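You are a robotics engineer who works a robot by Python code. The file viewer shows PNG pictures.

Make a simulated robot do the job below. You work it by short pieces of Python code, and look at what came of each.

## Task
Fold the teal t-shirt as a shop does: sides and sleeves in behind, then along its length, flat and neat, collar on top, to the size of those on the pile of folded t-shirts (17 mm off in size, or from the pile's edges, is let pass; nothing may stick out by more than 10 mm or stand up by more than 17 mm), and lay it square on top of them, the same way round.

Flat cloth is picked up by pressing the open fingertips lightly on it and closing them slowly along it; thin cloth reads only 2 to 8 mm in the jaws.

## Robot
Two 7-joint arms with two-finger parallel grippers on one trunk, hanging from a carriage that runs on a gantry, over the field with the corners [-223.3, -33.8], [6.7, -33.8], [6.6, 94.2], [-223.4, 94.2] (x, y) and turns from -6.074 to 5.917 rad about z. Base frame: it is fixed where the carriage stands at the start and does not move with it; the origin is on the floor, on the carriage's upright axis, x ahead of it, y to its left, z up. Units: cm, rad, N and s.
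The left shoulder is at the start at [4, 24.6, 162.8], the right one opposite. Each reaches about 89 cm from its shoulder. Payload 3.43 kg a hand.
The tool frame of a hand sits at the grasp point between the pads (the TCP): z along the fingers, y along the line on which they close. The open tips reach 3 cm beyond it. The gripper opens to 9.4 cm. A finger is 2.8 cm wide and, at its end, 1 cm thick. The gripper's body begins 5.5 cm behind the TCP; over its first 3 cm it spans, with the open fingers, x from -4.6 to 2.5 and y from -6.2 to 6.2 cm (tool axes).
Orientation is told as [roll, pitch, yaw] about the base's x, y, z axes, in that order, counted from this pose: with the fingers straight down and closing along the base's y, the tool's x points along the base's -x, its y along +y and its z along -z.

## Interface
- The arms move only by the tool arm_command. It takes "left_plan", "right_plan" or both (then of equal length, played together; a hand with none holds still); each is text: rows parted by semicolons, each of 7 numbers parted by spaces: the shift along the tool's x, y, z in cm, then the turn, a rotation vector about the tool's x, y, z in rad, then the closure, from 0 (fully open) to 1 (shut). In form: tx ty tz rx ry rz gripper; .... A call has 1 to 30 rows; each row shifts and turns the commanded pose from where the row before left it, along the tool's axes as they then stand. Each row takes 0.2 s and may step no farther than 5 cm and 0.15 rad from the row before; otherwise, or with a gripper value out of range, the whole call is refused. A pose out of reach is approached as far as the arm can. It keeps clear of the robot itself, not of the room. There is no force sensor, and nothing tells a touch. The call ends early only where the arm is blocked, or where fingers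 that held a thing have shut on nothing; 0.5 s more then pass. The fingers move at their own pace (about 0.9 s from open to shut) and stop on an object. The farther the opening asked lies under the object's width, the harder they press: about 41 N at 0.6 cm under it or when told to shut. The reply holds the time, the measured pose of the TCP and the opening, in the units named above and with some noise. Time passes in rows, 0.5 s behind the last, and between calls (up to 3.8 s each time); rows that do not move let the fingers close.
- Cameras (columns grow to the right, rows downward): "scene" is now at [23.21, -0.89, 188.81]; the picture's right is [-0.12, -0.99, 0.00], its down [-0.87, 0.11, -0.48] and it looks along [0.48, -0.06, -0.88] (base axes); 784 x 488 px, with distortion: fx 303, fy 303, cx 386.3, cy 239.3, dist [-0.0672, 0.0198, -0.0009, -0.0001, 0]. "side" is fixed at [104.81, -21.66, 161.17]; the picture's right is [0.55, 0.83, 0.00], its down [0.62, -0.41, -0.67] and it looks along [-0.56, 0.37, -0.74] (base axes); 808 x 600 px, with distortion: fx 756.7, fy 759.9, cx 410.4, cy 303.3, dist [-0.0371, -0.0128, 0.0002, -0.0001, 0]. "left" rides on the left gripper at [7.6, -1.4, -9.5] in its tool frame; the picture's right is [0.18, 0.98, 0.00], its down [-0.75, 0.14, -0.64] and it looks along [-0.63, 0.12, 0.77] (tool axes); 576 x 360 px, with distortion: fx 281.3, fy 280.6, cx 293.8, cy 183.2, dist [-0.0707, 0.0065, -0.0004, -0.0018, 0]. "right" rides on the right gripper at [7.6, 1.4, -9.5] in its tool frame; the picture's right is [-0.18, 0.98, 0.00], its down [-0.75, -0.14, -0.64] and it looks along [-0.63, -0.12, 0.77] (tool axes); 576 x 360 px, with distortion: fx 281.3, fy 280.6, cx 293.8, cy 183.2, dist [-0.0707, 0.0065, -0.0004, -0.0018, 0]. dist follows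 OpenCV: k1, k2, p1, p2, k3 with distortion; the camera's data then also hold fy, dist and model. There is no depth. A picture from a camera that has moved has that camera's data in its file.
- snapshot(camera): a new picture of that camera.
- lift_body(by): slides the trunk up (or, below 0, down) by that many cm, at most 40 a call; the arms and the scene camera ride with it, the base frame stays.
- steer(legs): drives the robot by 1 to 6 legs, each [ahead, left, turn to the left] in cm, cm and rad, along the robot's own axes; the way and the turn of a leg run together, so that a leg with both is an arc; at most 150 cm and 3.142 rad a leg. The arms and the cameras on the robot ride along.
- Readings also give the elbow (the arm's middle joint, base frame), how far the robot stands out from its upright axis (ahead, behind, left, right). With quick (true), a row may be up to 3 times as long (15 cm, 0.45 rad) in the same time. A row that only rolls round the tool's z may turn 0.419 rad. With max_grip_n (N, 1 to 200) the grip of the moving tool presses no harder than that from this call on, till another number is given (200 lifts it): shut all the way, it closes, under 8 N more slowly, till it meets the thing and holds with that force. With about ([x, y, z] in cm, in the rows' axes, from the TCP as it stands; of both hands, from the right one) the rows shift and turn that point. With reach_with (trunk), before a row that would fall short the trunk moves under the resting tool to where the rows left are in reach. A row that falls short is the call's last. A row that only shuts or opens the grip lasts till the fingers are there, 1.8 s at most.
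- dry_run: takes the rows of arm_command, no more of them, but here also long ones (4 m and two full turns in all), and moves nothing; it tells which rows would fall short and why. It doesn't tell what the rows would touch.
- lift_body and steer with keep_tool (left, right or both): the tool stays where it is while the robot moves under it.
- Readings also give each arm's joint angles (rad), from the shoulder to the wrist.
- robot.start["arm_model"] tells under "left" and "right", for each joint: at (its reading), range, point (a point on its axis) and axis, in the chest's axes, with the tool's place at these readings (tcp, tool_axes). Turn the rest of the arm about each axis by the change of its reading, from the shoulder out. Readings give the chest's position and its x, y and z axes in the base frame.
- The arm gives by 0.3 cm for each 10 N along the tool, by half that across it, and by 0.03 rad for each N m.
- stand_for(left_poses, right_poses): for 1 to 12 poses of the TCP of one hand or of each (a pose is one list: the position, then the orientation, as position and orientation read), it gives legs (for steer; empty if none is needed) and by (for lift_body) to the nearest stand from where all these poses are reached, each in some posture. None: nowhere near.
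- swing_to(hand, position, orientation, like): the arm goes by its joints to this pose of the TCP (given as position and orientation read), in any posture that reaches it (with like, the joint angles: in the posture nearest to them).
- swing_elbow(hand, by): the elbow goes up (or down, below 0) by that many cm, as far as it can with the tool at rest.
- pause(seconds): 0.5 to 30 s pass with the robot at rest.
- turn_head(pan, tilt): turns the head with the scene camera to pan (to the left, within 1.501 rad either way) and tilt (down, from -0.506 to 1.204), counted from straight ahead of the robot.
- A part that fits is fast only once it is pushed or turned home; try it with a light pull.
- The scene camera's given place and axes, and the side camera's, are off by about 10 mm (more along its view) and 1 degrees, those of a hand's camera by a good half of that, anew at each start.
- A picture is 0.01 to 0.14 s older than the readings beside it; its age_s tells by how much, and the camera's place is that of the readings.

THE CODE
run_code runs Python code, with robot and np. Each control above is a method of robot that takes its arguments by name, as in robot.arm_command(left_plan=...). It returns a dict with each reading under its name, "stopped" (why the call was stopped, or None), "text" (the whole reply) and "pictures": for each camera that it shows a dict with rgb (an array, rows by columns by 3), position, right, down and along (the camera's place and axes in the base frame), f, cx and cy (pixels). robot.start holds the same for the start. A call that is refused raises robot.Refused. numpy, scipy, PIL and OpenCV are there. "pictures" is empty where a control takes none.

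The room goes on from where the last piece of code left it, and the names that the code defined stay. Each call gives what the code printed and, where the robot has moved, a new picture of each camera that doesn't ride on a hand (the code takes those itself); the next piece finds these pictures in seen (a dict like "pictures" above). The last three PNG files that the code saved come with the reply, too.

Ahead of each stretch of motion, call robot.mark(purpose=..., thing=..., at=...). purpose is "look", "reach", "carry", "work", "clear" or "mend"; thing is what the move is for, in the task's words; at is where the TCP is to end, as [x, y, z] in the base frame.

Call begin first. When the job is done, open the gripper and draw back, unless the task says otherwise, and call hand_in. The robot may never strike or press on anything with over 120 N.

Request:
begin()

```text
The code runs in /workdir/runs/start0.
t: 0.0
left_position: [44.86, 30.63, 114.16]
left_orientation: [0.0, 0.0, 0.0]
left_grip_width: 9.41
left_joint angles: [0.061, 0.033, 0.098, 1.702, 0.138, -1.768, -0.236]
left_elbow: [9.2, 26.1, 129.2]
right_position: [44.87, -11.62, 114.86]
right_orientation: [0.0, 0.0, 0.0]
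right_grip_width: 9.41
right_joint angles: [0.105, -0.04, -0.295, 1.667, -0.037, -1.778, 0.332]
right_elbow: [10.5, -22.4, 129.5]
trunk travel left (down, up): [-78.1, 0.0]
robot x, y, heading: [0.06, 0.23, 0.002]
stands out: [50.0, 9.0, 37.0, 31.0]
chest position: [0.0, 0.0, 162.8]
chest axes: [[1.0, 0.0, 0.0], [0.0, 1.0, 0.0], [0.0, 0.0, 1.0]]
head pan, tilt: [-0.122, 1.066]
at 0 s; pictures: scene, side
```

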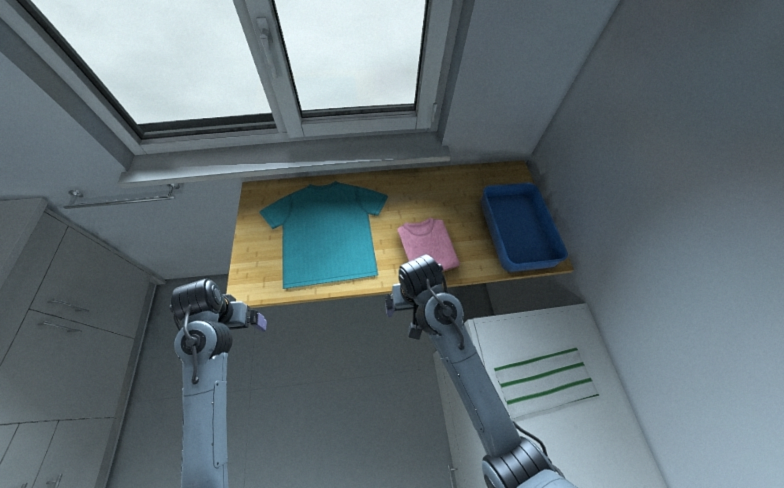

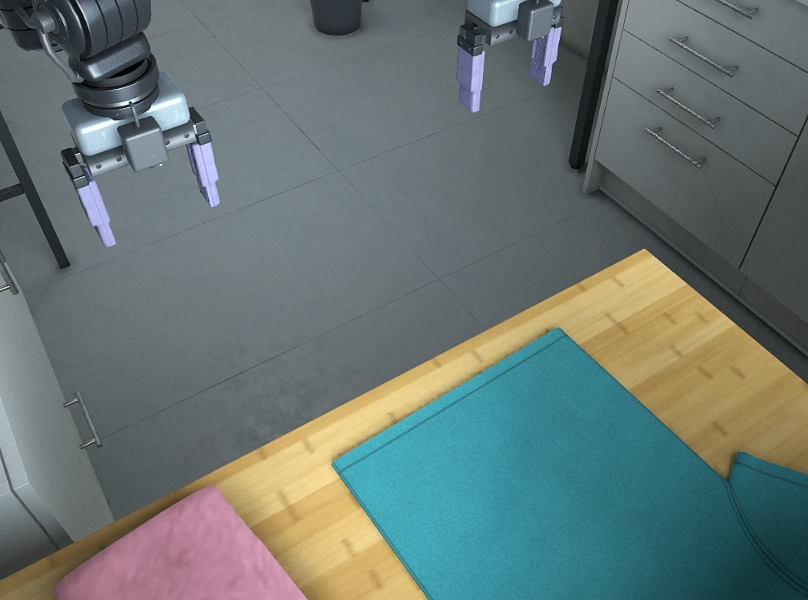

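```python
import numpy as np, cv2
from PIL import Image
s=robot.start
print(s.keys())
for k,v in s.items():
    if k not in('pictures','text'): print(k,v)
for k,p in s['pictures'].items():
    print(k,{a:b for a,b in p.items() if a!='rgb'})
P=s['pictures']
im=P['scene']['rgb']
Image.fromarray(im[150:330,210:590]).resize((1520,720),Image.LANCZOS).save('a.png')
pl=robot.snapshot(camera='left'); pr=robot.snapshot(camera='right')
print(pl.keys())
Image.fromarray(np.hstack([pl['pictures']['left']['rgb'],pr['pictures']['right']['rgb']])).save('b.png')
```

```text
dict_keys(['stopped', 'text', 't', 'left_position', 'left_orientation', 'left_grip_width', 'left_joint angles', 'left_elbow', 'right_position', 'right_orientation', 'right_grip_width', 'right_joint angles', 'right_elbow', 'trunk travel left (down, up)', 'robot x, y, heading', 'stands out', 'chest position', 'chest axes', 'head pan, tilt', 'pictures', 'arm_model'])
stopped None
t 0.0
left_position [44.86, 30.63, 114.16]
left_orientation [0.0, 0.0, 0.0]
left_grip_width 9.41
left_joint angles [0.061, 0.033, 0.098, 1.702, 0.138, -1.768, -0.236]
left_elbow [9.2, 26.1, 129.2]
right_position [44.87, -11.62, 114.86]
right_orientation [0.0, 0.0, 0.0]
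right_grip_width 9.41
right_joint angles [0.105, -0.04, -0.295, 1.667, -0.037, -1.778, 0.332]
right_elbow [10.5, -22.4, 129.5]
trunk travel left (down, up) [-78.1, 0.0]
robot x, y, heading [0.06, 0.23, 0.002]
stands out [50.0, 9.0, 37.0, 31.0]
chest position [0.0, 0.0, 162.8]
chest axes [[1.0, 0.0, 0.0], [0.0, 1.0, 0.0], [0.0, 0.0, 1.0]]
head pan, tilt [-0.122, 1.066]
arm_model {'left': {'at': [0.06056, 0.03368, 0.09809, 1.70239, 0.13806, -1.76749, -0.23544], 'range': [[-1.15192, 2.96706], [-0.40143, 2.56563], [-2.56563, 2.56563], [0.03491, 2.51327], [-1.46608, 1.46608], [-2.00713, 2.00713], [-3.00197, 3.00197]], 'point': [[4.0, 17.32, 0.0], [4.0, 24.62, 0.0], [4.62, 24.96, -10.14], [9.16, 26.07, -33.6], [37.4, 28.83, -31.17], [44.85, 30.62, -29.64], [44.85, 30.62, -35.14]], 'axis': [[0.0, -1.0, 0.0], [0.9982, 0.0, 0.0606], [-0.0606, -0.0338, 0.9976], [0.0997, -0.9946, -0.0276], [-0.1904, -0.0463, 0.9806], [0.2332, -0.9724, -0.0006], [-0.0004, -0.0007, 1.0]], 'slides': [False, False, False, False, False, False, False], 'tcp': [44.86, 30.63, -48.64], 'tool_axes': [[-1.0, 0.0, -0.0004], [0.0, 1.0, 0.0007], [0.0004, 0.0007, -1.0]]}, 'right': {'at': [0.10524, -0.03927, -0.29444, 1.66609, -0.03595, -1.77832, 0.33231], 'range': [[-1.15192, 2.96706], [-0.40143, 2.56563], [-2.56563, 2.56563], [0.03491, 2.51327], [-1.46608, 1.46608], [-2.00713, 2.00713], [-3.00197, 3.00197]], 'point': [[4.0, -17.32, 0.0], [4.0, -24.62, 0.0], [5.07, -24.22, -10.1], [10.53, -22.38, -33.31], [37.64, -14.11, -30.55], [44.87, -11.61, -28.94], [44.87, -11.62, -34.44]], 'axis': [[0.0, -1.0, 0.0], [-0.9945, 0.0, -0.1051], [0.105, 0.0393, -0.9937], [0.2925, -0.9562, -0.0069], [0.1949, 0.0667, -0.9785], [0.326, -0.9454, 0.0005], [0.0001, -0.0005, -1.0]], 'slides': [False, False, False, False, False, False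, False], 'tcp': [44.87, -11.62, -47.94], 'tool_axes': [[-1.0, 0.0003, -0.0001], [0.0003, 1.0, -0.0005], [0.0001, -0.0005, -1.0]]}}
scene {'position': array([ 23.21,  -0.89, 188.81]), 'right': array([-0.1216, -0.9926,  0.    ]), 'down': array([-0.869 ,  0.1064, -0.4833]), 'along': array([ 0.4797, -0.0588, -0.8755]), 'f': 303.0, 'cx': 386.3, 'cy': 239.3, 'fy': 303.0, 'dist': array([-0.0672,  0.0198, -0.0009, -0.0001,  0.    ]), 'model': 'radial', 'age_s': 0.048}
right {'position': array([ 37.23, -10.06, 124.32]), 'right': array([1.852e-01, 9.827e-01, 1.000e-04]), 'down': array([ 0.7535, -0.1421,  0.642 ]), 'along': array([ 0.6308, -0.1188, -0.7668]), 'f': 281.3, 'cx': 293.8, 'cy': 183.2, 'fy': 280.6, 'dist': array([-0.0707,  0.0065, -0.0004, -0.0018,  0.    ]), 'model': 'radial', 'age_s': 0.032}
left {'position': array([ 37.13,  29.32, 123.75]), 'right': array([-0.1833,  0.9831,  0.0013]), 'down': array([0.7537, 0.1396, 0.6421]), 'along': array([ 0.631 ,  0.1187, -0.7666]), 'f': 281.3, 'cx': 293.8, 'cy': 183.2, 'fy': 280.6, 'dist': array([-0.0707,  0.0065, -0.0004, -0.0018,  0.    ]), 'model': 'radial', 'age_s': 0.035}
side {'position': array([104.81, -21.66, 161.17]), 'right': array([0.5542, 0.8324, 0.    ]), 'down': array([ 0.6162, -0.4103, -0.6723]), 'along': array([-0.5596,  0.3726, -0.7403]), 'f': 756.7, 'cx': 410.4, 'cy': 303.3, 'fy': 759.9, 'dist': array([-0.0371, -0.0128,  0.0002, -0.0001,  0.    ]), 'model': 'radial', 'age_s': 0.055}
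dict_keys(['stopped', 'text', 'taken', 'pictures'])
at 0 s; pictures: a.png, b.png
```

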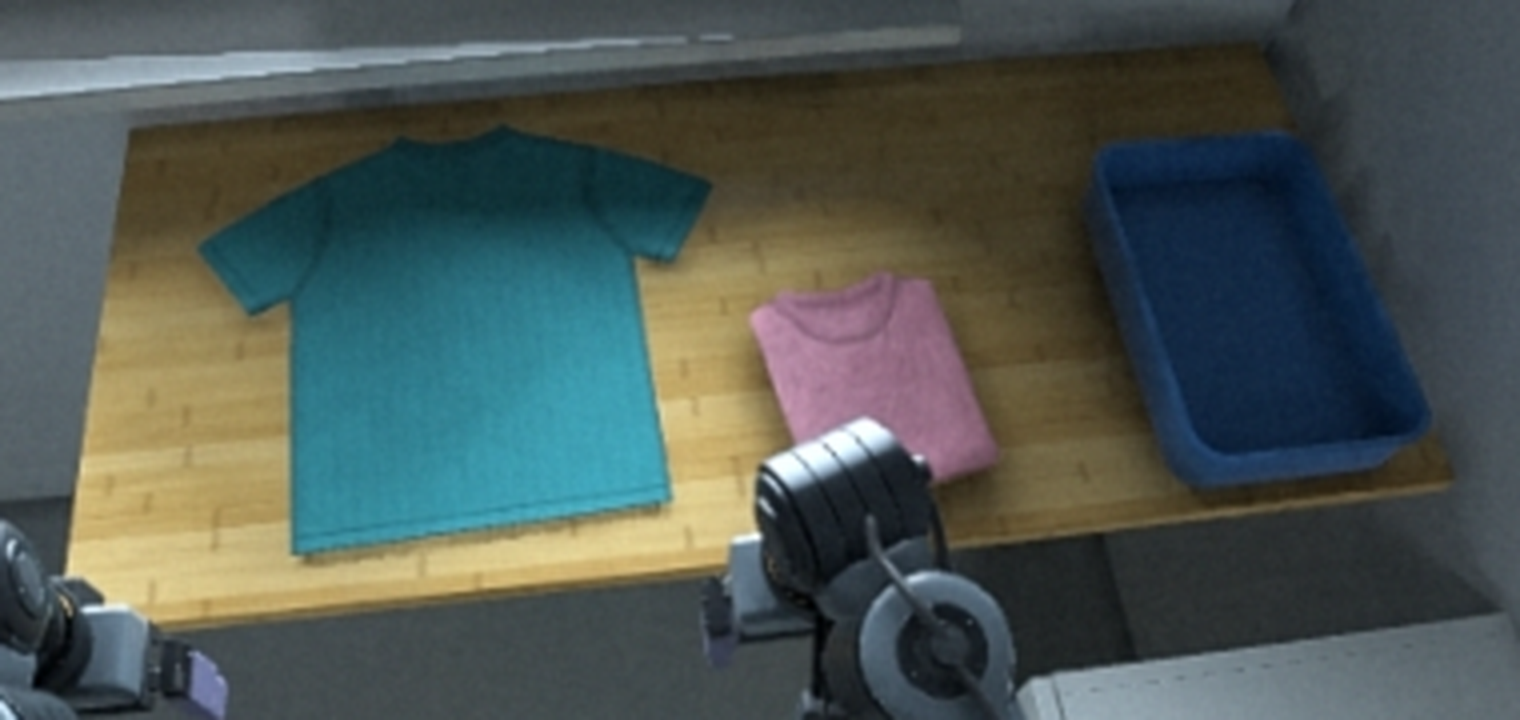

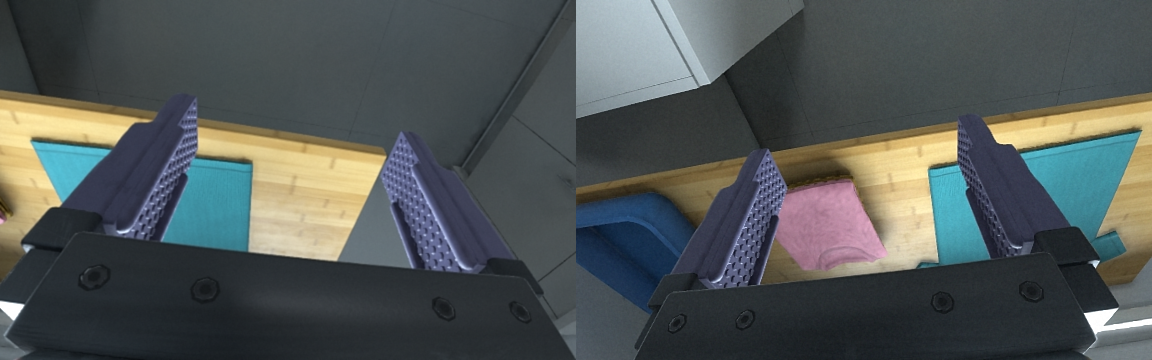

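```python
def KD(p):
    K=np.array([[p['f'],0,p['cx']],[0,p.get('fy',p['f']),p['cy']],[0,0,1.]]); return K,np.array(p['dist'],float)
def Rm(p): return np.array([p['right'],p['down'],p['along']],float)
def ray(p,uv):
    K,D=KD(p)
    n=cv2.undistortPointsIter(np.array(uv,float).reshape(-1,1,2),K,D,None,None,(3,100,1e-9)).reshape(-1,2)
    d=np.c_[n,np.ones(len(n))]@Rm(p)
    return d/np.linalg.norm(d,axis=1,keepdims=True)
def onz(p,uv,z):
    d=ray(p,uv); o=np.array(p['position'],float)
    return o+d*((z-o[2])/d[:,2:3])
def proj(p,X):
    X=np.array(X,float).reshape(-1,3); K,D=KD(p)
    c=(X-p['position'])@Rm(p).T
    return cv2.projectPoints(c,np.zeros(3),np.zeros(3),K,D)[0].reshape(-1,2)
def tri(obs):
    A=np.zeros((3,3));b=np.zeros(3)
    for p,uv in obs:
        d=ray(p,uv)[0];M=np.eye(3)-np.outer(d,d);A+=M;b+=M@p['position']
    X=np.linalg.solve(A,b)
    return X,[np.round(proj(p,X)[0]-uv,1) for p,uv in obs]
def crop(p,x0,y0,x1,y1,s,grid=10):
    im=p['rgb'] if isinstance(p,dict) else p
    c=cv2.resize(im[y0:y1,x0:x1],None,fx=s,fy=s,interpolation=cv2.INTER_CUBIC).copy()
    for x in range((x0//grid+1)*grid,x1,grid):
        X=int((x-x0+.5)*s); cv2.line(c,(X,0),(X,8),(255,255,0),1); 
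        if x%(2*grid)==0: cv2.putText(c,str(x),(X-12,20),0,.4,(255,255,0),1)
    for y in range((y0//grid+1)*grid,y1,grid):
        Y=int((y-y0+.5)*s); cv2.line(c,(0,Y),(8,Y),(255,255,0),1)
        if y%(2*grid)==0: cv2.putText(c,str(y),(10,Y+4),0,.4,(255,255,0),1)
    return c
def save(n,a): Image.fromarray(a).save(n)
P0=dict(P); 
save('a.png',crop(P0['right'],170,80,576,300,4))
save('b.png',crop(P0['left'],0,80,400,270,4))
for name,obs in dict(
 hemL=[(P0['scene'],(283.2,288.3)),(P0['side'],(560,328)),(P0['left'],(251,162)),(P0['right'],(565,129))],
 hemR=[(P0['scene'],(377.5,275.3)),(P0['side'],(332,464)),(P0['left'],(30,139)),(P0['right'],(353,168))],
 tabL=[(P0['scene'],(226,306)),(P0['side'],(645,249)),(P0['left'],(386,149))]).items():
    print(name,tri(obs))
```

```text
hemL (array([63.58696005, 28.63553812, 88.16637915]), [array([ 5.9, -1.6]), array([ 0.3, -0.6]), array([7.1, 2. ]), array([ 7.5, -3.4])])
hemR (array([64.43241161, -4.82565374, 88.98762321]), [array([ 5.7, -2.2]), array([ 1.6, -6.4]), array([6.5, 0.9]), array([ 6.1, -3.6])])
tabL (array([58.66369647, 49.38287172, 86.97023263]), [array([4.4, 1.5]), array([ 1.3, -0. ]), array([6.8, 5.4])])
at 0 s; pictures: a.png, b.png
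```

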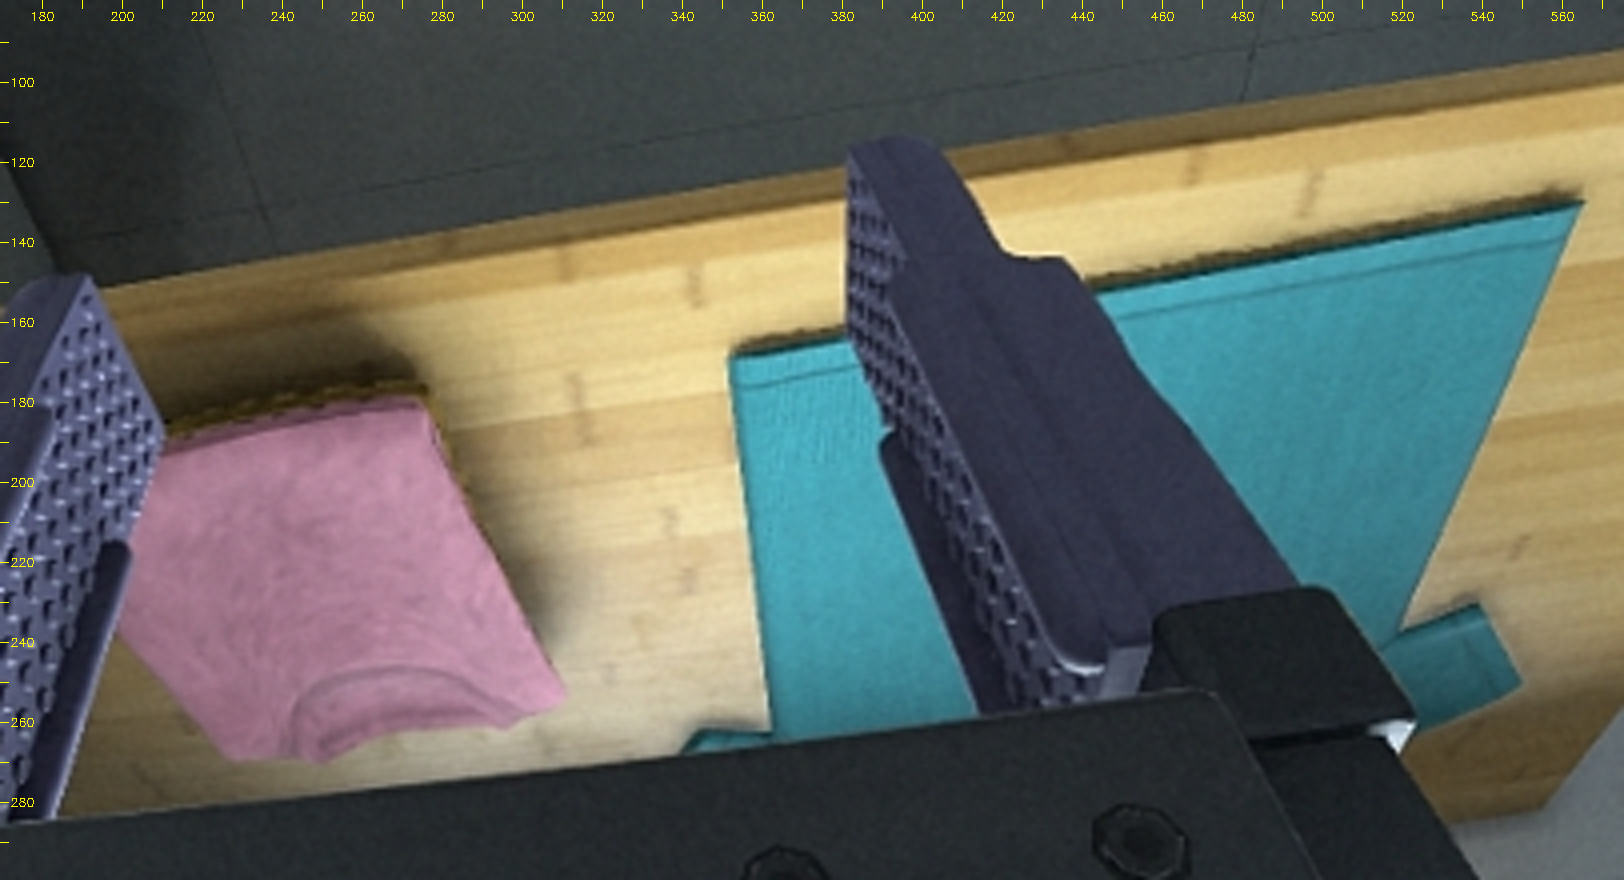

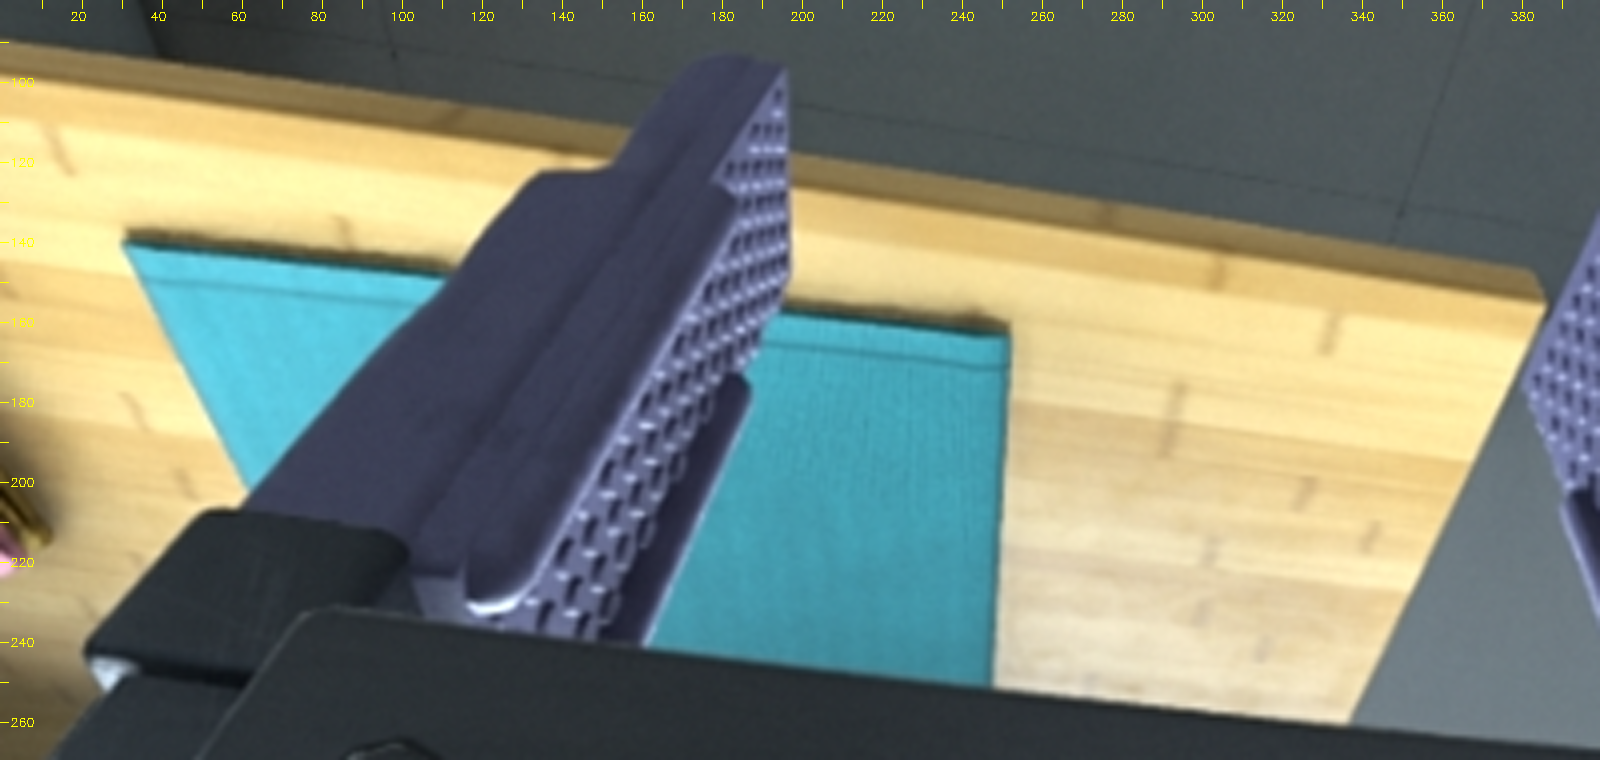

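```python
def snap(c,n=1):
    ps=[robot.snapshot(camera=c)['pictures'][c] for i in range(n)]
    p=dict(ps[-1]); p['rgb']=np.mean([q['rgb'] for q in ps],0).round().astype(np.uint8)
    for k in('position','right','down','along'): p[k]=np.mean([q[k] for q in ps],0)
    p['cam']=c
    return p
P0={c:snap(c,6) for c in('scene','side','left','right')}
save('a.png',crop(P0['scene'],215,160,405,320,8,5))
save('b.png',crop(P0['scene'],380,150,590,310,7,5))
save('c.png',crop(P0['side'],0,220,808,600,2,20))
for c in P0: print(c,P0[c]['position'],P0[c]['along'])
z=88
print(onz(P0['scene'],[(283.2,288.3),(377.5,275.3),(310,184.5),(335.5,181.5),(260,211.5),(387.5,196),(282.5,224.5),(368.5,214),(242.5,182),(525,161),(573,270),(226,306)],z).round(1))
print(onz(P0['scene'],[(397.5,229),(442.5,220),(459.5,264)],z+3).round(1))
```

```text
scene [ 23.21  -0.89 188.81] [ 0.4797 -0.0588 -0.8755]
side [104.81 -21.66 161.17] [-0.5596  0.3726 -0.7403]
left [ 37.13  29.32 123.75] [ 0.631   0.1187 -0.7666]
right [ 37.23 -10.06 124.32] [ 0.6308 -0.1188 -0.7668]
[[ 63.3  30.8  88. ]
 [ 64.3  -2.8  88. ]
 [108.8  21.3  88. ]
 [109.   10.4  88. ]
 [ 97.4  41.6  88. ]
 [ 98.7 -10.6  88. ]
 [ 90.   32.1  88. ]
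 [ 90.7  -2.   88. ]
 [114.   50.6  88. ]
 [110.9 -74.8  88. ]
 [ 57.2 -74.4  88. ]
 [ 59.   50.5  88. ]]
[[ 80.7 -12.2  91. ]
 [ 82.6 -29.9  91. ]
 [ 63.7 -32.   91. ]]
at 0 s; pictures: a.png, b.png, c.png
```

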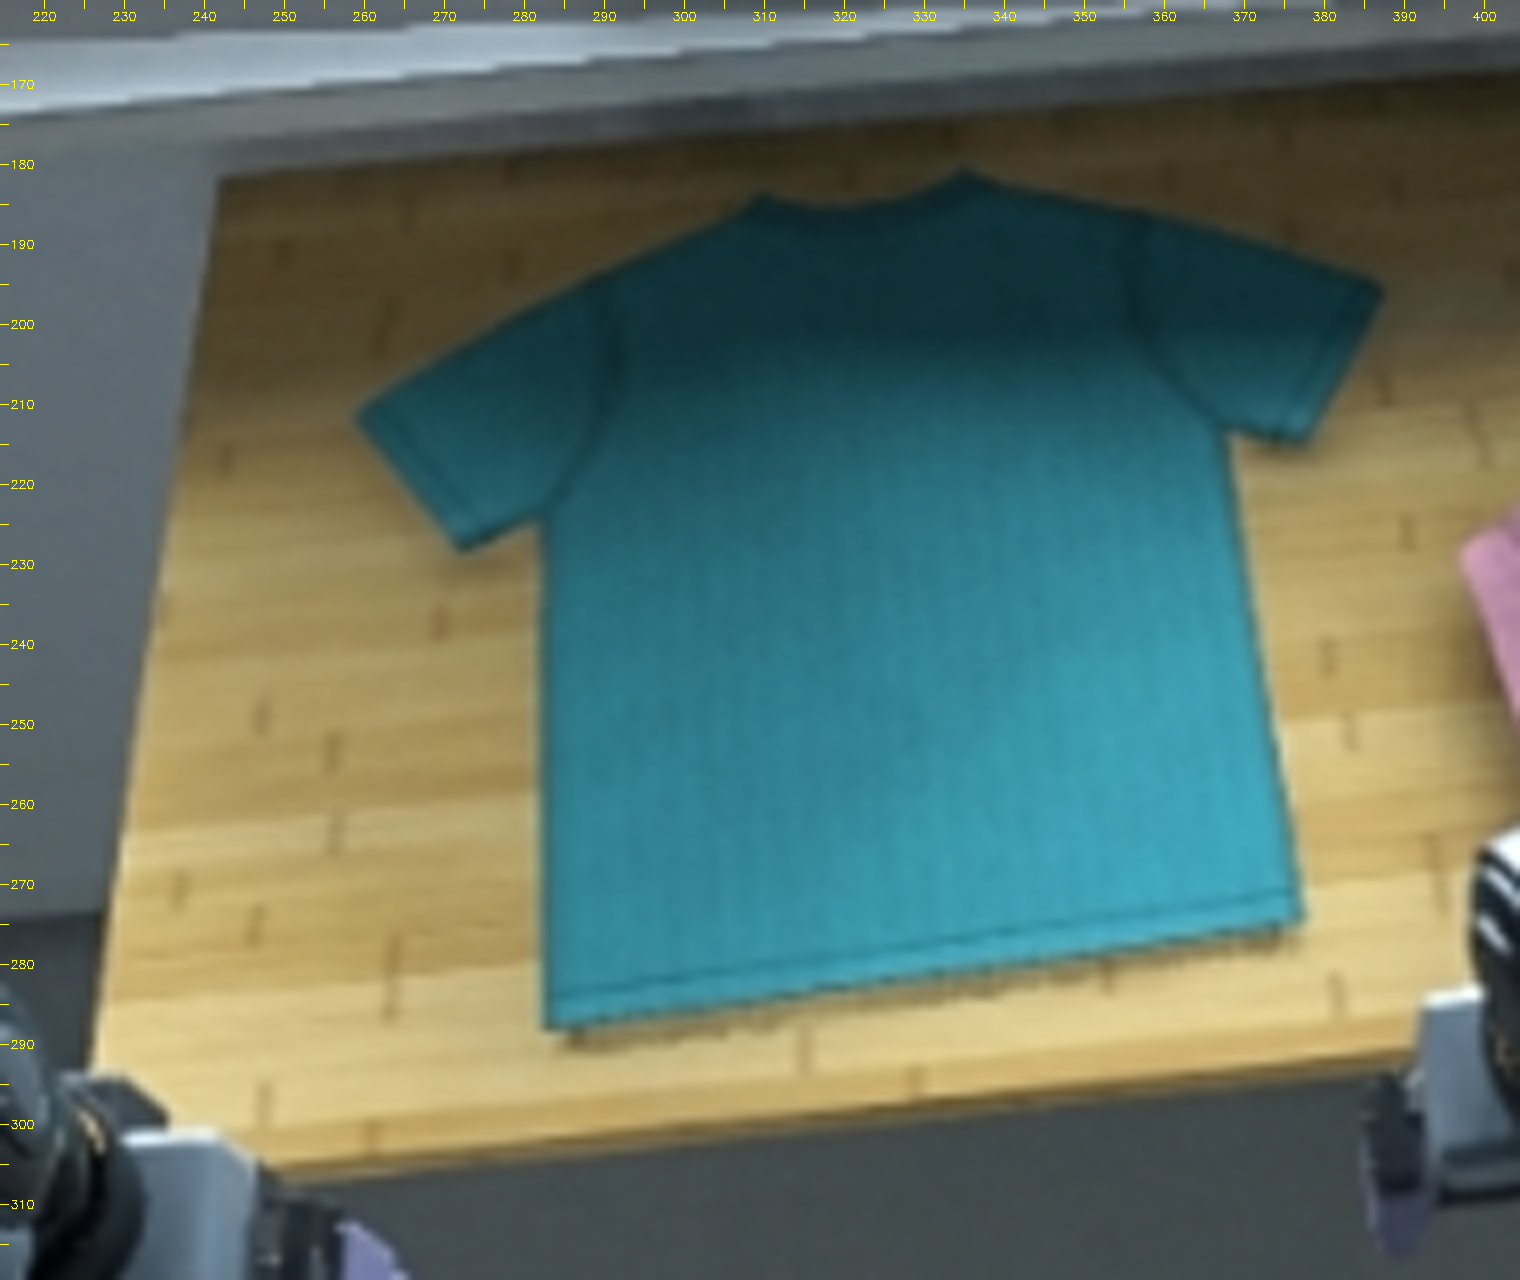

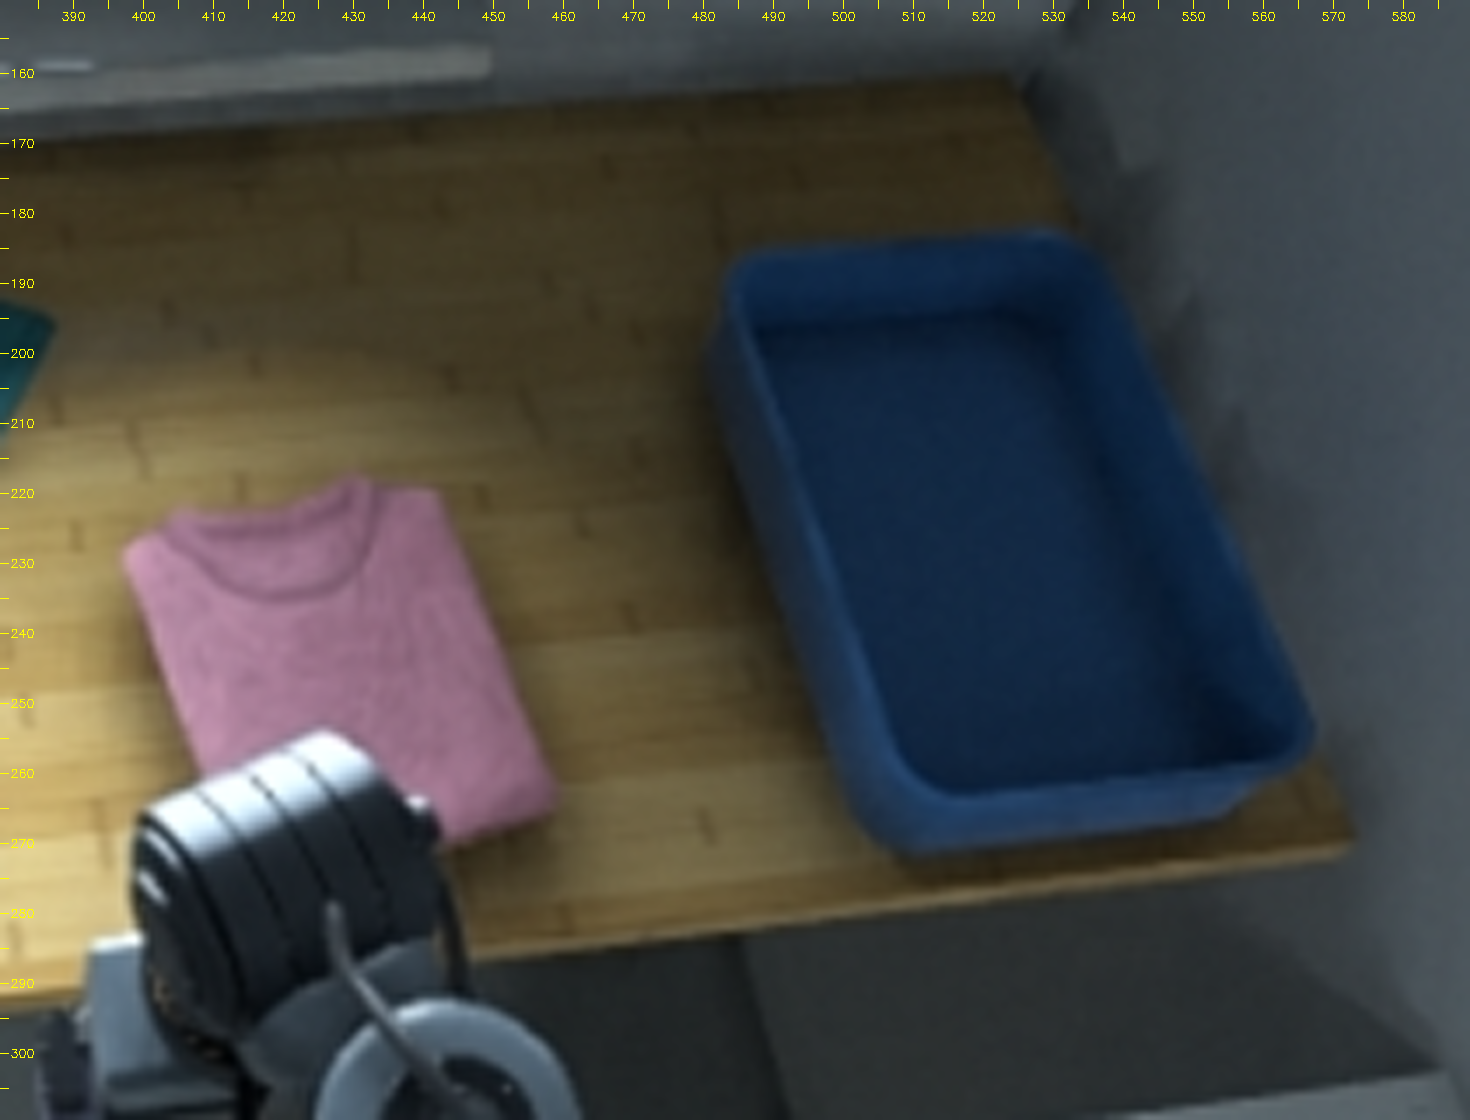

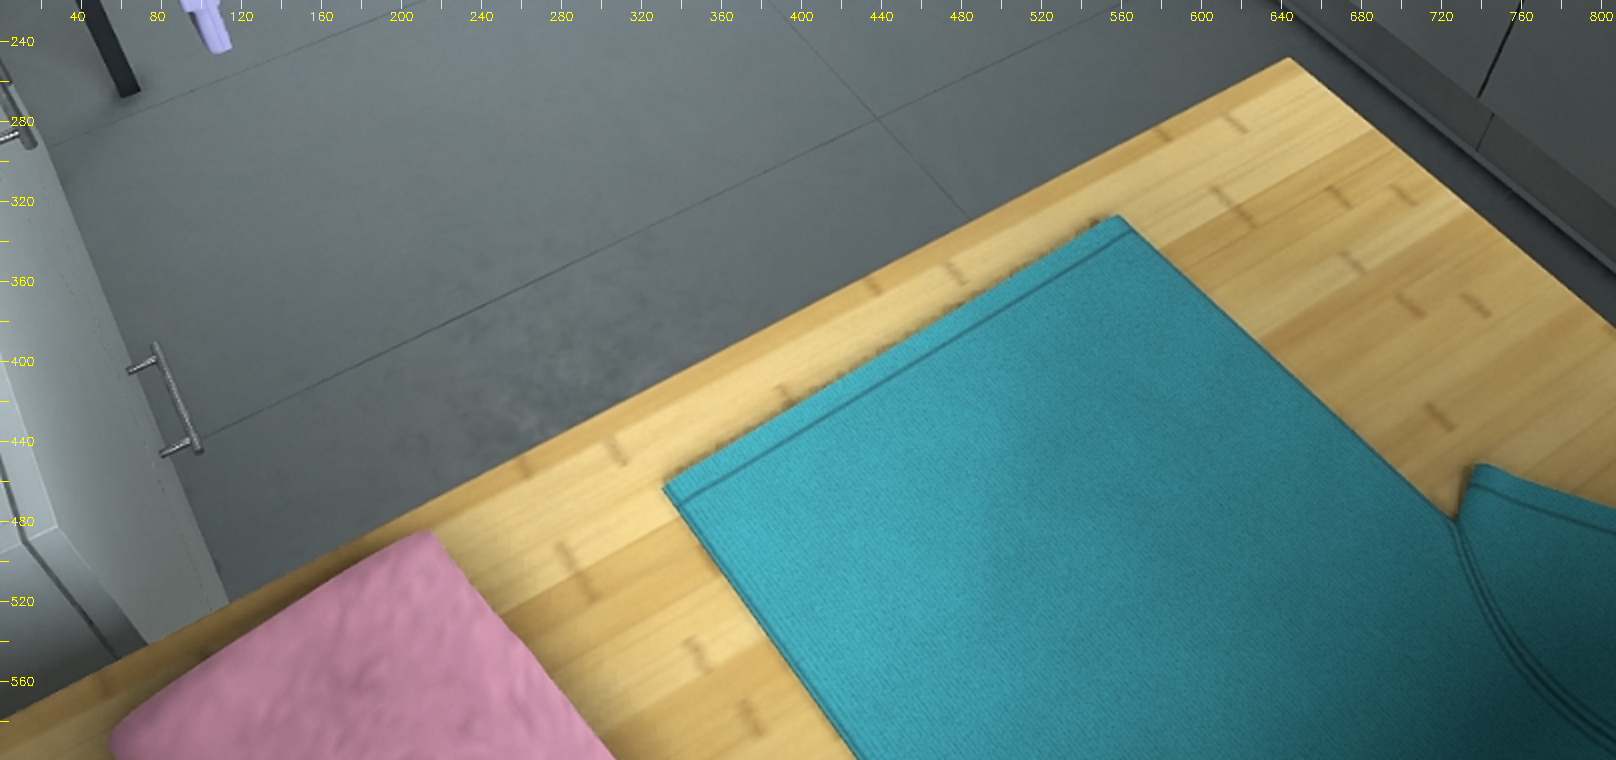

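```python
from scipy.spatial.transform import Rotation as Rot
from scipy.optimize import least_squares
cv={'scene':lambda X,Y:(215+(X+.5)/8-.5,160+(Y+.5)/8-.5),'side':lambda X,Y:((X+.5)/2-.5,220+(Y+.5)/2-.5),
    'right':lambda X,Y:(170+(X+.5)/4-.5,80+(Y+.5)/4-.5),'left':lambda X,Y:((X+.5)/4-.5,80+(Y+.5)/4-.5)}
raw=dict(
m1=dict(scene=(373,1138),side=(1162,136),left=(1106,213)),
m2=dict(scene=(264,1102),side=(1236,123),left=(1329,335)),
m3=dict(scene=(392,978),side=(1235,207),left=(1174,421)),
m4=dict(scene=(256,926),side=(1339,197),left=(1305,494)),
m5=dict(scene=(180,891),side=(1404,196),left=(1371,537)),
m6=dict(scene=(335,833),side=(1353,263),left=(1210,553)),
m7=dict(scene=(333,752),side=(1410,306)),
m8=dict(scene=(262,718),side=(1475,305),left=(1262,648)),
m9=dict(scene=(440,622),side=(1439,417),right=(1519,547)),
m10=dict(scene=(806,1050),side=(956,273),right=(1310,192)),
m11=dict(scene=(916,1082),side=(874,286),right=(1193,165),left=(452,115)),
m12=dict(scene=(1338,996),side=(617,452),right=(696,287),left=(60,152)),
m13=dict(side=(525,465),right=(566,263)),
m14=dict(scene=(1437,873),side=(578,571),right=(578,408)),
m15=dict(scene=(1350,732),side=(698,654),right=(671,522)),
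m16=dict(scene=(1328,657),side=(750,717),right=(687,578)),
mc=dict(side=(1289,58),left=(1546,303)),
hemL=dict(scene=(545,1030),side=(1119,214),left=(1010,336),right=(1583,203)),
hemR=dict(scene=(1305,920),side=(662,488),left=(123,242),right=(729,356)),
pitL=dict(scene=(543,513),side=(1455,520),right=(1400,632)),
slL=dict(scene=(462,552),side=(1476,463),right=(1478,606)),
suL=dict(scene=(356,415),right=(1522,682)),
pitR=dict(scene=(1228,430),right=(770,733)))
OBS=[(n,P0[c],np.array(cv[c](*uv))) for n,d in raw.items() for c,uv in d.items()]
CAMS=['scene','side','left','right']
def corr(p,x):
    R=Rm(p); U,_,Vt=np.linalg.svd(R); R=U@Vt
    q=dict(p); q['position']=np.array(p['position'])+x[:3]@R
    R2=Rot.from_rotvec(x[3:]).as_matrix().T@R
    q['right'],q['down'],q['along']=R2; return q
def BA(OBS,FIX=[],zprior=None):
    names=sorted({o[0] for o in OBS})
    X0=np.array([onz(*[ (o[1],o[2]) for o in OBS if o[0]==n][0],88)[0] for n in names])
    def f(v):
        cx={c:v[6*i:6*i+6] for i,c in enumerate(CAMS)}; zt=v[24]; X=v[25:].reshape(-1,3); r=[]
        cache={}
        for n,p,uv in OBS:
            if id(p) not in cache: cache[id(p)]=corr(p,cx[p['cam']])
            r+=list((proj(cache[id(p)],X[names.index(n)])[0]-uv)/0.6)
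        for Xf,p,uv,sg in FIX: r+=list((proj(corr(p,cx[p['cam']]),Xf)[0]-uv)/sg)
        for c in CAMS:
            k=1 if c in('scene','side') else .55
            r+=list(cx[c][:3]/(np.array([.6,.6,1])*k))+list(cx[c][3:]/(.012*k))
        for i,n in enumerate(names):
            if n[0]=='m': r.append((X[i,2]-zt)/.02)
        if zprior: r.append((zt-zprior[0])/zprior[1])
        return np.array(r)
    s=least_squares(f,np.r_[np.zeros(24),88,X0.ravel()])
    v=s.x; C=np.linalg.inv(s.jac.T@s.jac)
    print('rms',np.sqrt(np.mean(s.fun[:2*len(OBS)]**2))*.6,'zt',v[24],'+-',C[24,24]**.5)
    return {c:v[6*i:6*i+6] for i,c in enumerate(CAMS)},v[24],dict(zip(names,v[25:].reshape(-1,3))),s
CX,ZT,PT,s_=BA(OBS)
for c in CX: print(c,CX[c].round(3))
for n in PT: print(n,PT[n].round(2))
save('a.png',np.hstack([crop(P0['side'],60,130,240,260,5),crop(P0['side'],430,0,590,130,5)]))
save('b.png',np.hstack([crop(P0['left'],140,80,230,170,8),crop(P0['left'],360,110,450,200,8)]))
save('c.png',np.hstack([crop(P0['right'],140,130,230,220,8),crop(P0['right'],360,100,450,190,8)]))
```

```text
rms 2.0294310505588484 zt 91.98732089379656 +- 0.42851430372428856
scene [ 1.064  0.06   2.618  0.011  0.023 -0.037]
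side [-0.317 -1.628  2.606 -0.    -0.032 -0.031]
left [ 1.037  0.147  2.489 -0.008 -0.087 -0.019]
right [-1.032  0.576 -1.301 -0.015  0.012 -0.02 ]
hemL [61.68 25.18 91.86]
hemR [63.88 -6.69 92.  ]
m1 [57.42 29.85 92.  ]
m10 [59.85 13.99 91.98]
m11 [57.63  8.95 92.01]
m12 [60.63 -7.7  91.97]
m13 [ 58.75 -12.31  91.98]
m14 [ 65.61 -12.55  91.98]
m15 [72.51 -9.45 91.99]
m16 [76.42 -8.86 91.99]
m2 [59.46 36.03 92.  ]
m3 [64.45 31.46 91.98]
m4 [67.13 37.06 91.99]
m5 [69.09 40.3  91.98]
m6 [71.23 34.16 91.98]
m7 [75.24 34.6  91.99]
m8 [77.08 37.73 91.98]
m9 [81.35 30.54 91.99]
mc [56.93 42.67 92.01]
pitL [86.31 26.29 92.49]
pitR [88.37 -5.32 92.85]
slL [84.59 29.55 92.67]
suL [92.44 35.33 92.49]
at 0 s; pictures: a.png, b.png, c.png
```

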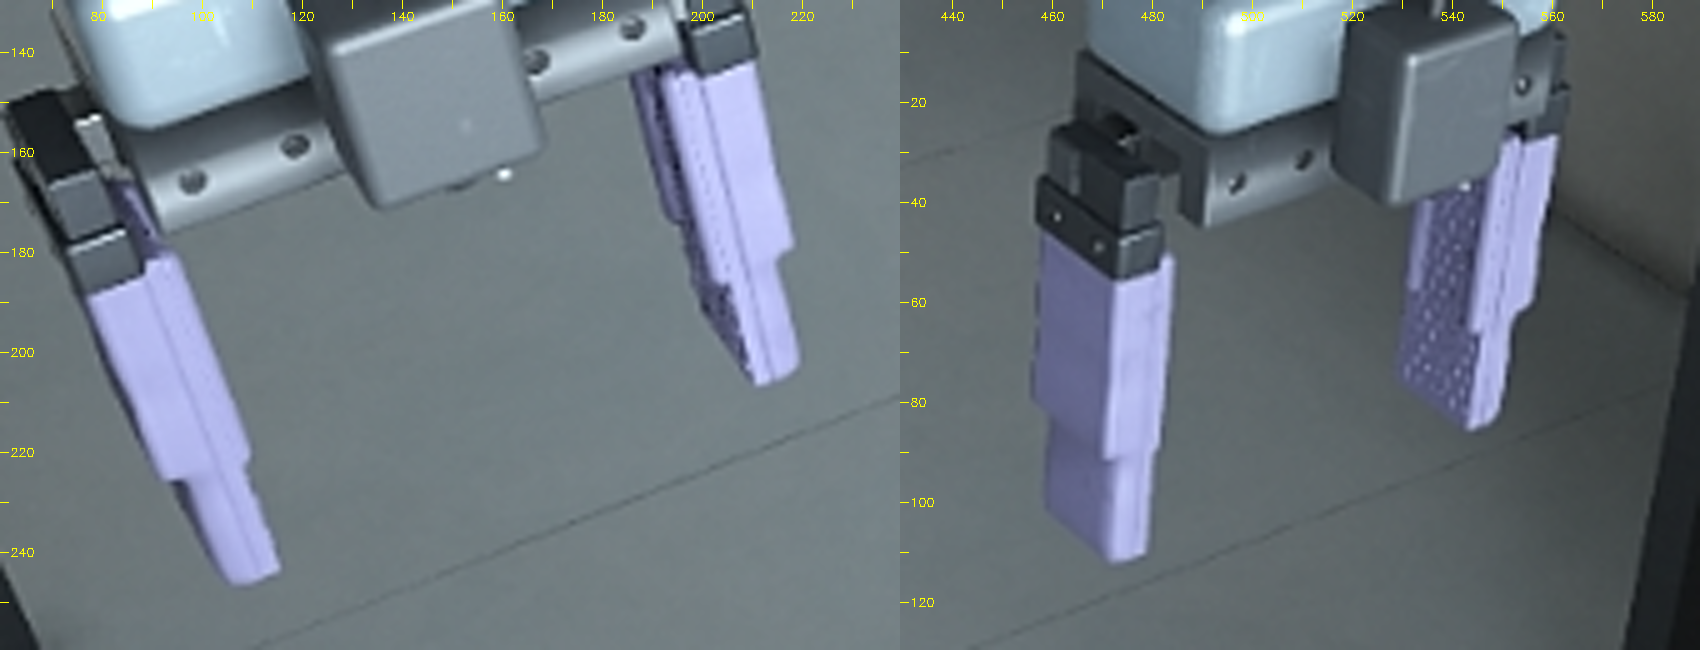

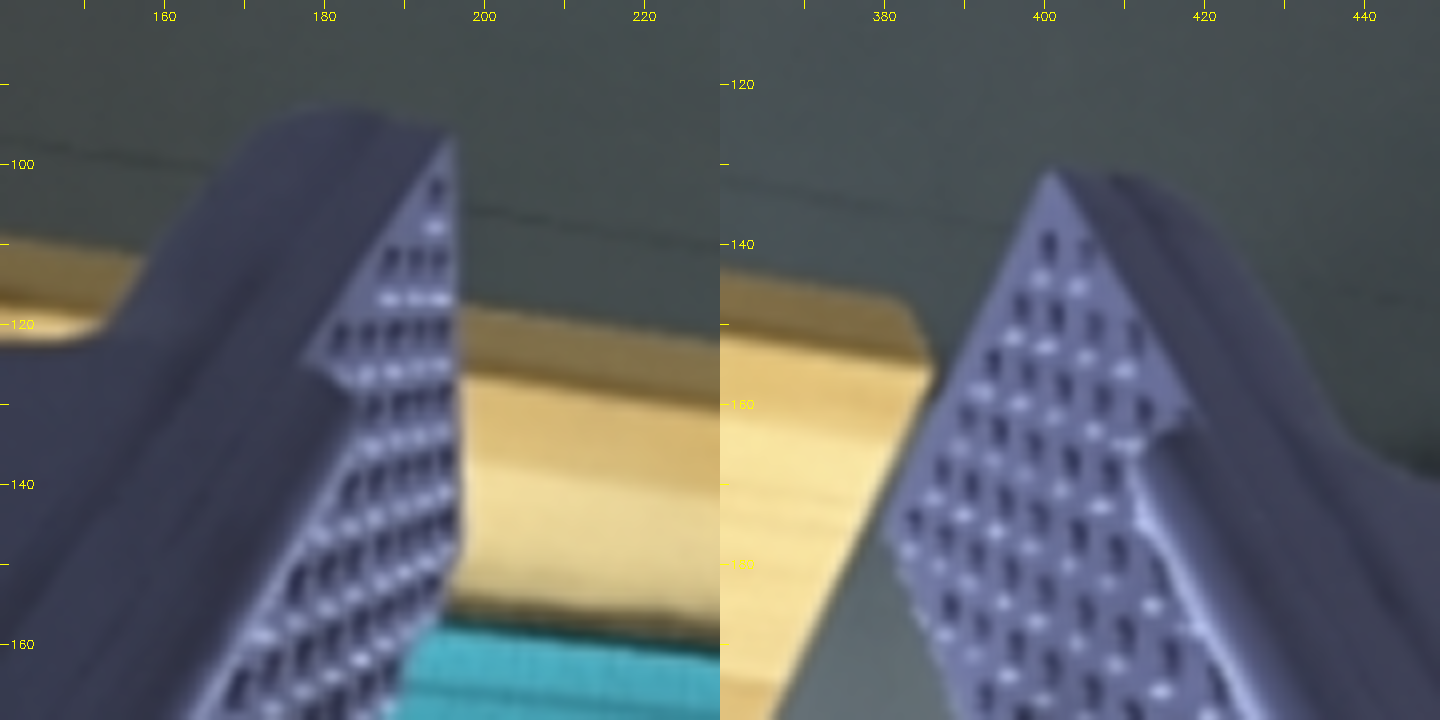

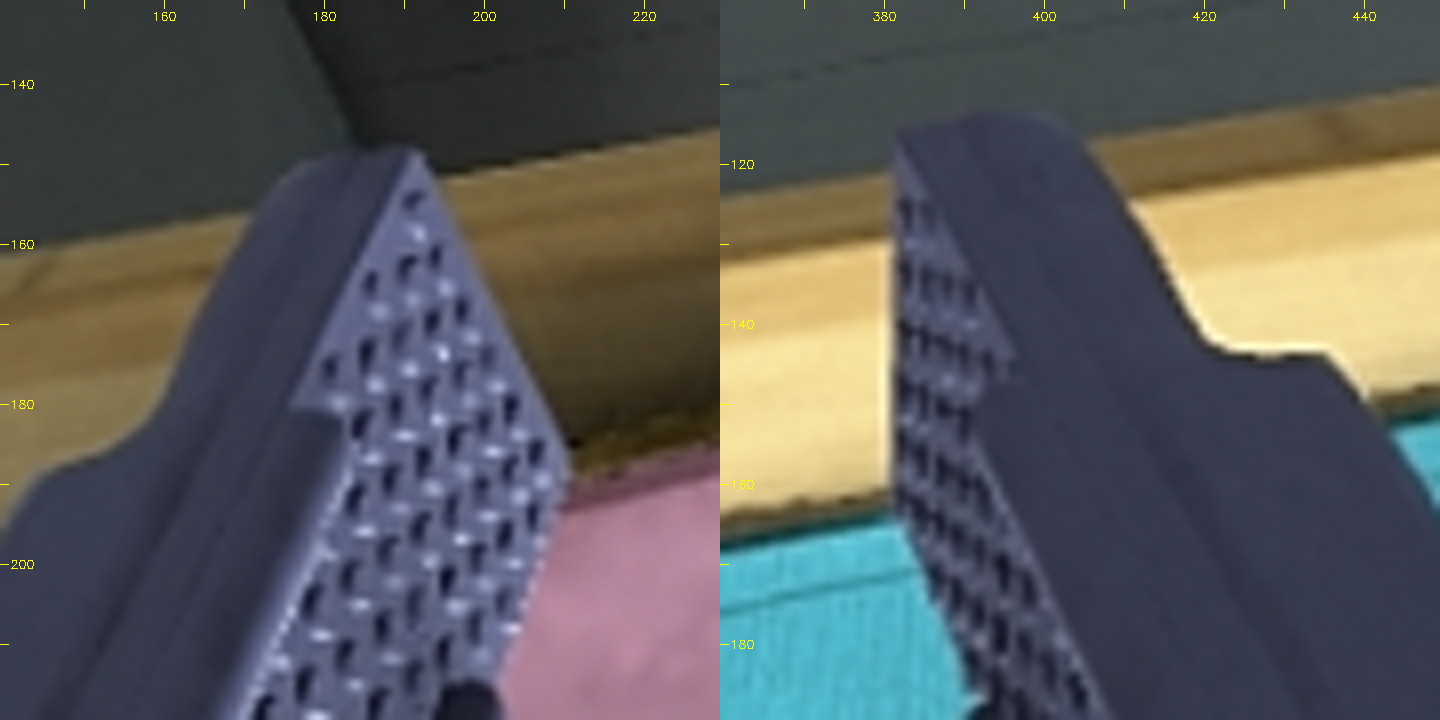

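```python
for n,p,uv in OBS:
    e=proj(corr(p,CX[p['cam']]),PT[n])[0]-uv
    if np.abs(e).max()>2.5: print(n,p['cam'],e.round(1))
R0=np.diag([-1.,1,-1])
def Rtool(o): return Rot.from_euler('xyz',o).as_matrix()@R0
def tp(r,h,v): return np.array(r[h+'_position'])+Rtool(r[h+'_orientation'])@np.array(v,float)
st=robot.start
FIX=[]
for h,l in dict(left=[(196.2,96),(197.4,148),(400.8,130.3),(380,176)],right=[(191.5,147.5),(210.8,187.5),(381.3,116),(381,162)]).items():
    for v,uv in zip([(1.4,-4.7,3),(-1.4,-4.7,3),(1.4,4.7,3),(-1.4,4.7,3)],l):
        X=tp(st,h,v); FIX.append((X,P0[h],np.array(uv),1.5)); print(h,proj(P0[h],X)[0]-uv)
for h,l in dict(right=[(115.6,243.6),(210.8,206.5),(199.5,190.5)],left=[(479,110.3),(543.5,85.5),(529.5,75.5)]).items():
    for v,uv in zip([(-1.4,-4.7,3),(-1.4,4.7,3),(1.4,4.7,3)],l):
        X=tp(st,h,v); FIX.append((X,P0['side'],np.array(uv),1.)); print('side',h,proj(P0['side'],X)[0]-uv)
def ortho(p,z,x0=55,x1=118,y0=-40,y1=55,s=10,c=True):
    q=corr(p,CX[p['cam']]) if c else p
    xs=x1-(np.arange(int((x1-x0)*s))+.5)/s; ys=y1-(np.arange(int((y1-y0)*s))+.5)/s
    X,Y=np.meshgrid(xs,ys,indexing='ij'); W=np.stack([X,Y,np.full_like(X,z)],-1).reshape(-1,3)
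    cc=(W-q['position'])@Rm(q).T; n=cc[:,:2]/np.maximum(cc[:,2:3],1e-3); r2=(n**2).sum(1)
    k1,k2,p1,p2,k3=q['dist']; rad=1+k1*r2+k2*r2**2
    u=n[:,0]*rad+2*p1*n[:,0]*n[:,1]+p2*(r2+2*n[:,0]**2); v=n[:,1]*rad+p1*(r2+2*n[:,1]**2)+2*p2*n[:,0]*n[:,1]
    u=u*q['f']+q['cx']; v=v*q['fy']+q['cy']; u[r2>3.5]=-10
    im=cv2.remap(p['rgb'],u.reshape(X.shape).astype('f4'),v.reshape(X.shape).astype('f4'),cv2.INTER_CUBIC)
    return im
def grid(im,x0=55,x1=118,y0=-40,y1=55,s=10,step=5,lines=False):
    im=im.copy()
    for x in range(int(np.ceil(x0/step)*step),int(x1)+1,step):
        Y=int((x1-x)*s); cv2.line(im,(0,Y),(8,Y),(255,255,0),1); cv2.putText(im,str(x),(10,Y+4),0,.4,(255,255,0),1)
        for y in range(int(np.ceil(y0/step)*step),int(y1)+1,step):
            cv2.circle(im,(int((y1-y)*s),Y),1,(255,0,0),-1)
    for y in range(int(np.ceil(y0/step)*step),int(y1)+1,step):
        X=int((y1-y)*s); cv2.line(im,(X,0),(X,8),(255,255,0),1); cv2.putText(im,str(y),(X-8,20),0,.4,(255,255,0),1)
    return im
def og(p,z,x0=55,x1=118,y0=-40,y1=55,s=10,c=True,step=5): return grid(ortho(p,z,x0,x1,y0,y1,s,c),x0,x1,y0,y1,s,step)
save('a.png',np.vstack([np.hstack([og(P0[c],88,x1=100,s=9,c=False) for c in cc]) for cc in (('scene','side'),('left','right'))]))
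```

```text
m1 scene [ 4.2 -0.1]
m1 side [-8.8  2.2]
m1 left [8.5 6.1]
m2 side [2.9 0.2]
m2 left [-2.1 -3.3]
m3 side [ 2.6 -1.5]
m3 left [-3.2 -1.9]
m11 side [-6.6 -2.3]
m11 right [-2.7 -2. ]
m11 left [7.6 6.1]
m12 left [-3.3 -0.6]
mc left [-0.3 -2.7]
hemL side [4.7 1.3]
hemL left [-5.6 -4. ]
left [2.8920606  7.93646953]
left [2.90679629 4.08672661]
left [-15.36479908   5.05352983]
left [-13.07127674   0.8991005 ]
right [  4.37260911 -11.34868423]
right [ 4.57492741 -9.51367808]
right [  2.07300585 -11.79325917]
right [ 1.86505415 -9.33693713]
side right [-0.70511707  5.54084981]
side right [-3.92849058  5.94465299]
side right [-3.66958186  6.74794347]
side left [-6.82297373  2.66790944]
side left [-9.02413121  3.0165579 ]
side left [-9.76075371  2.5704602 ]
at 0 s; pictures: a.png
```

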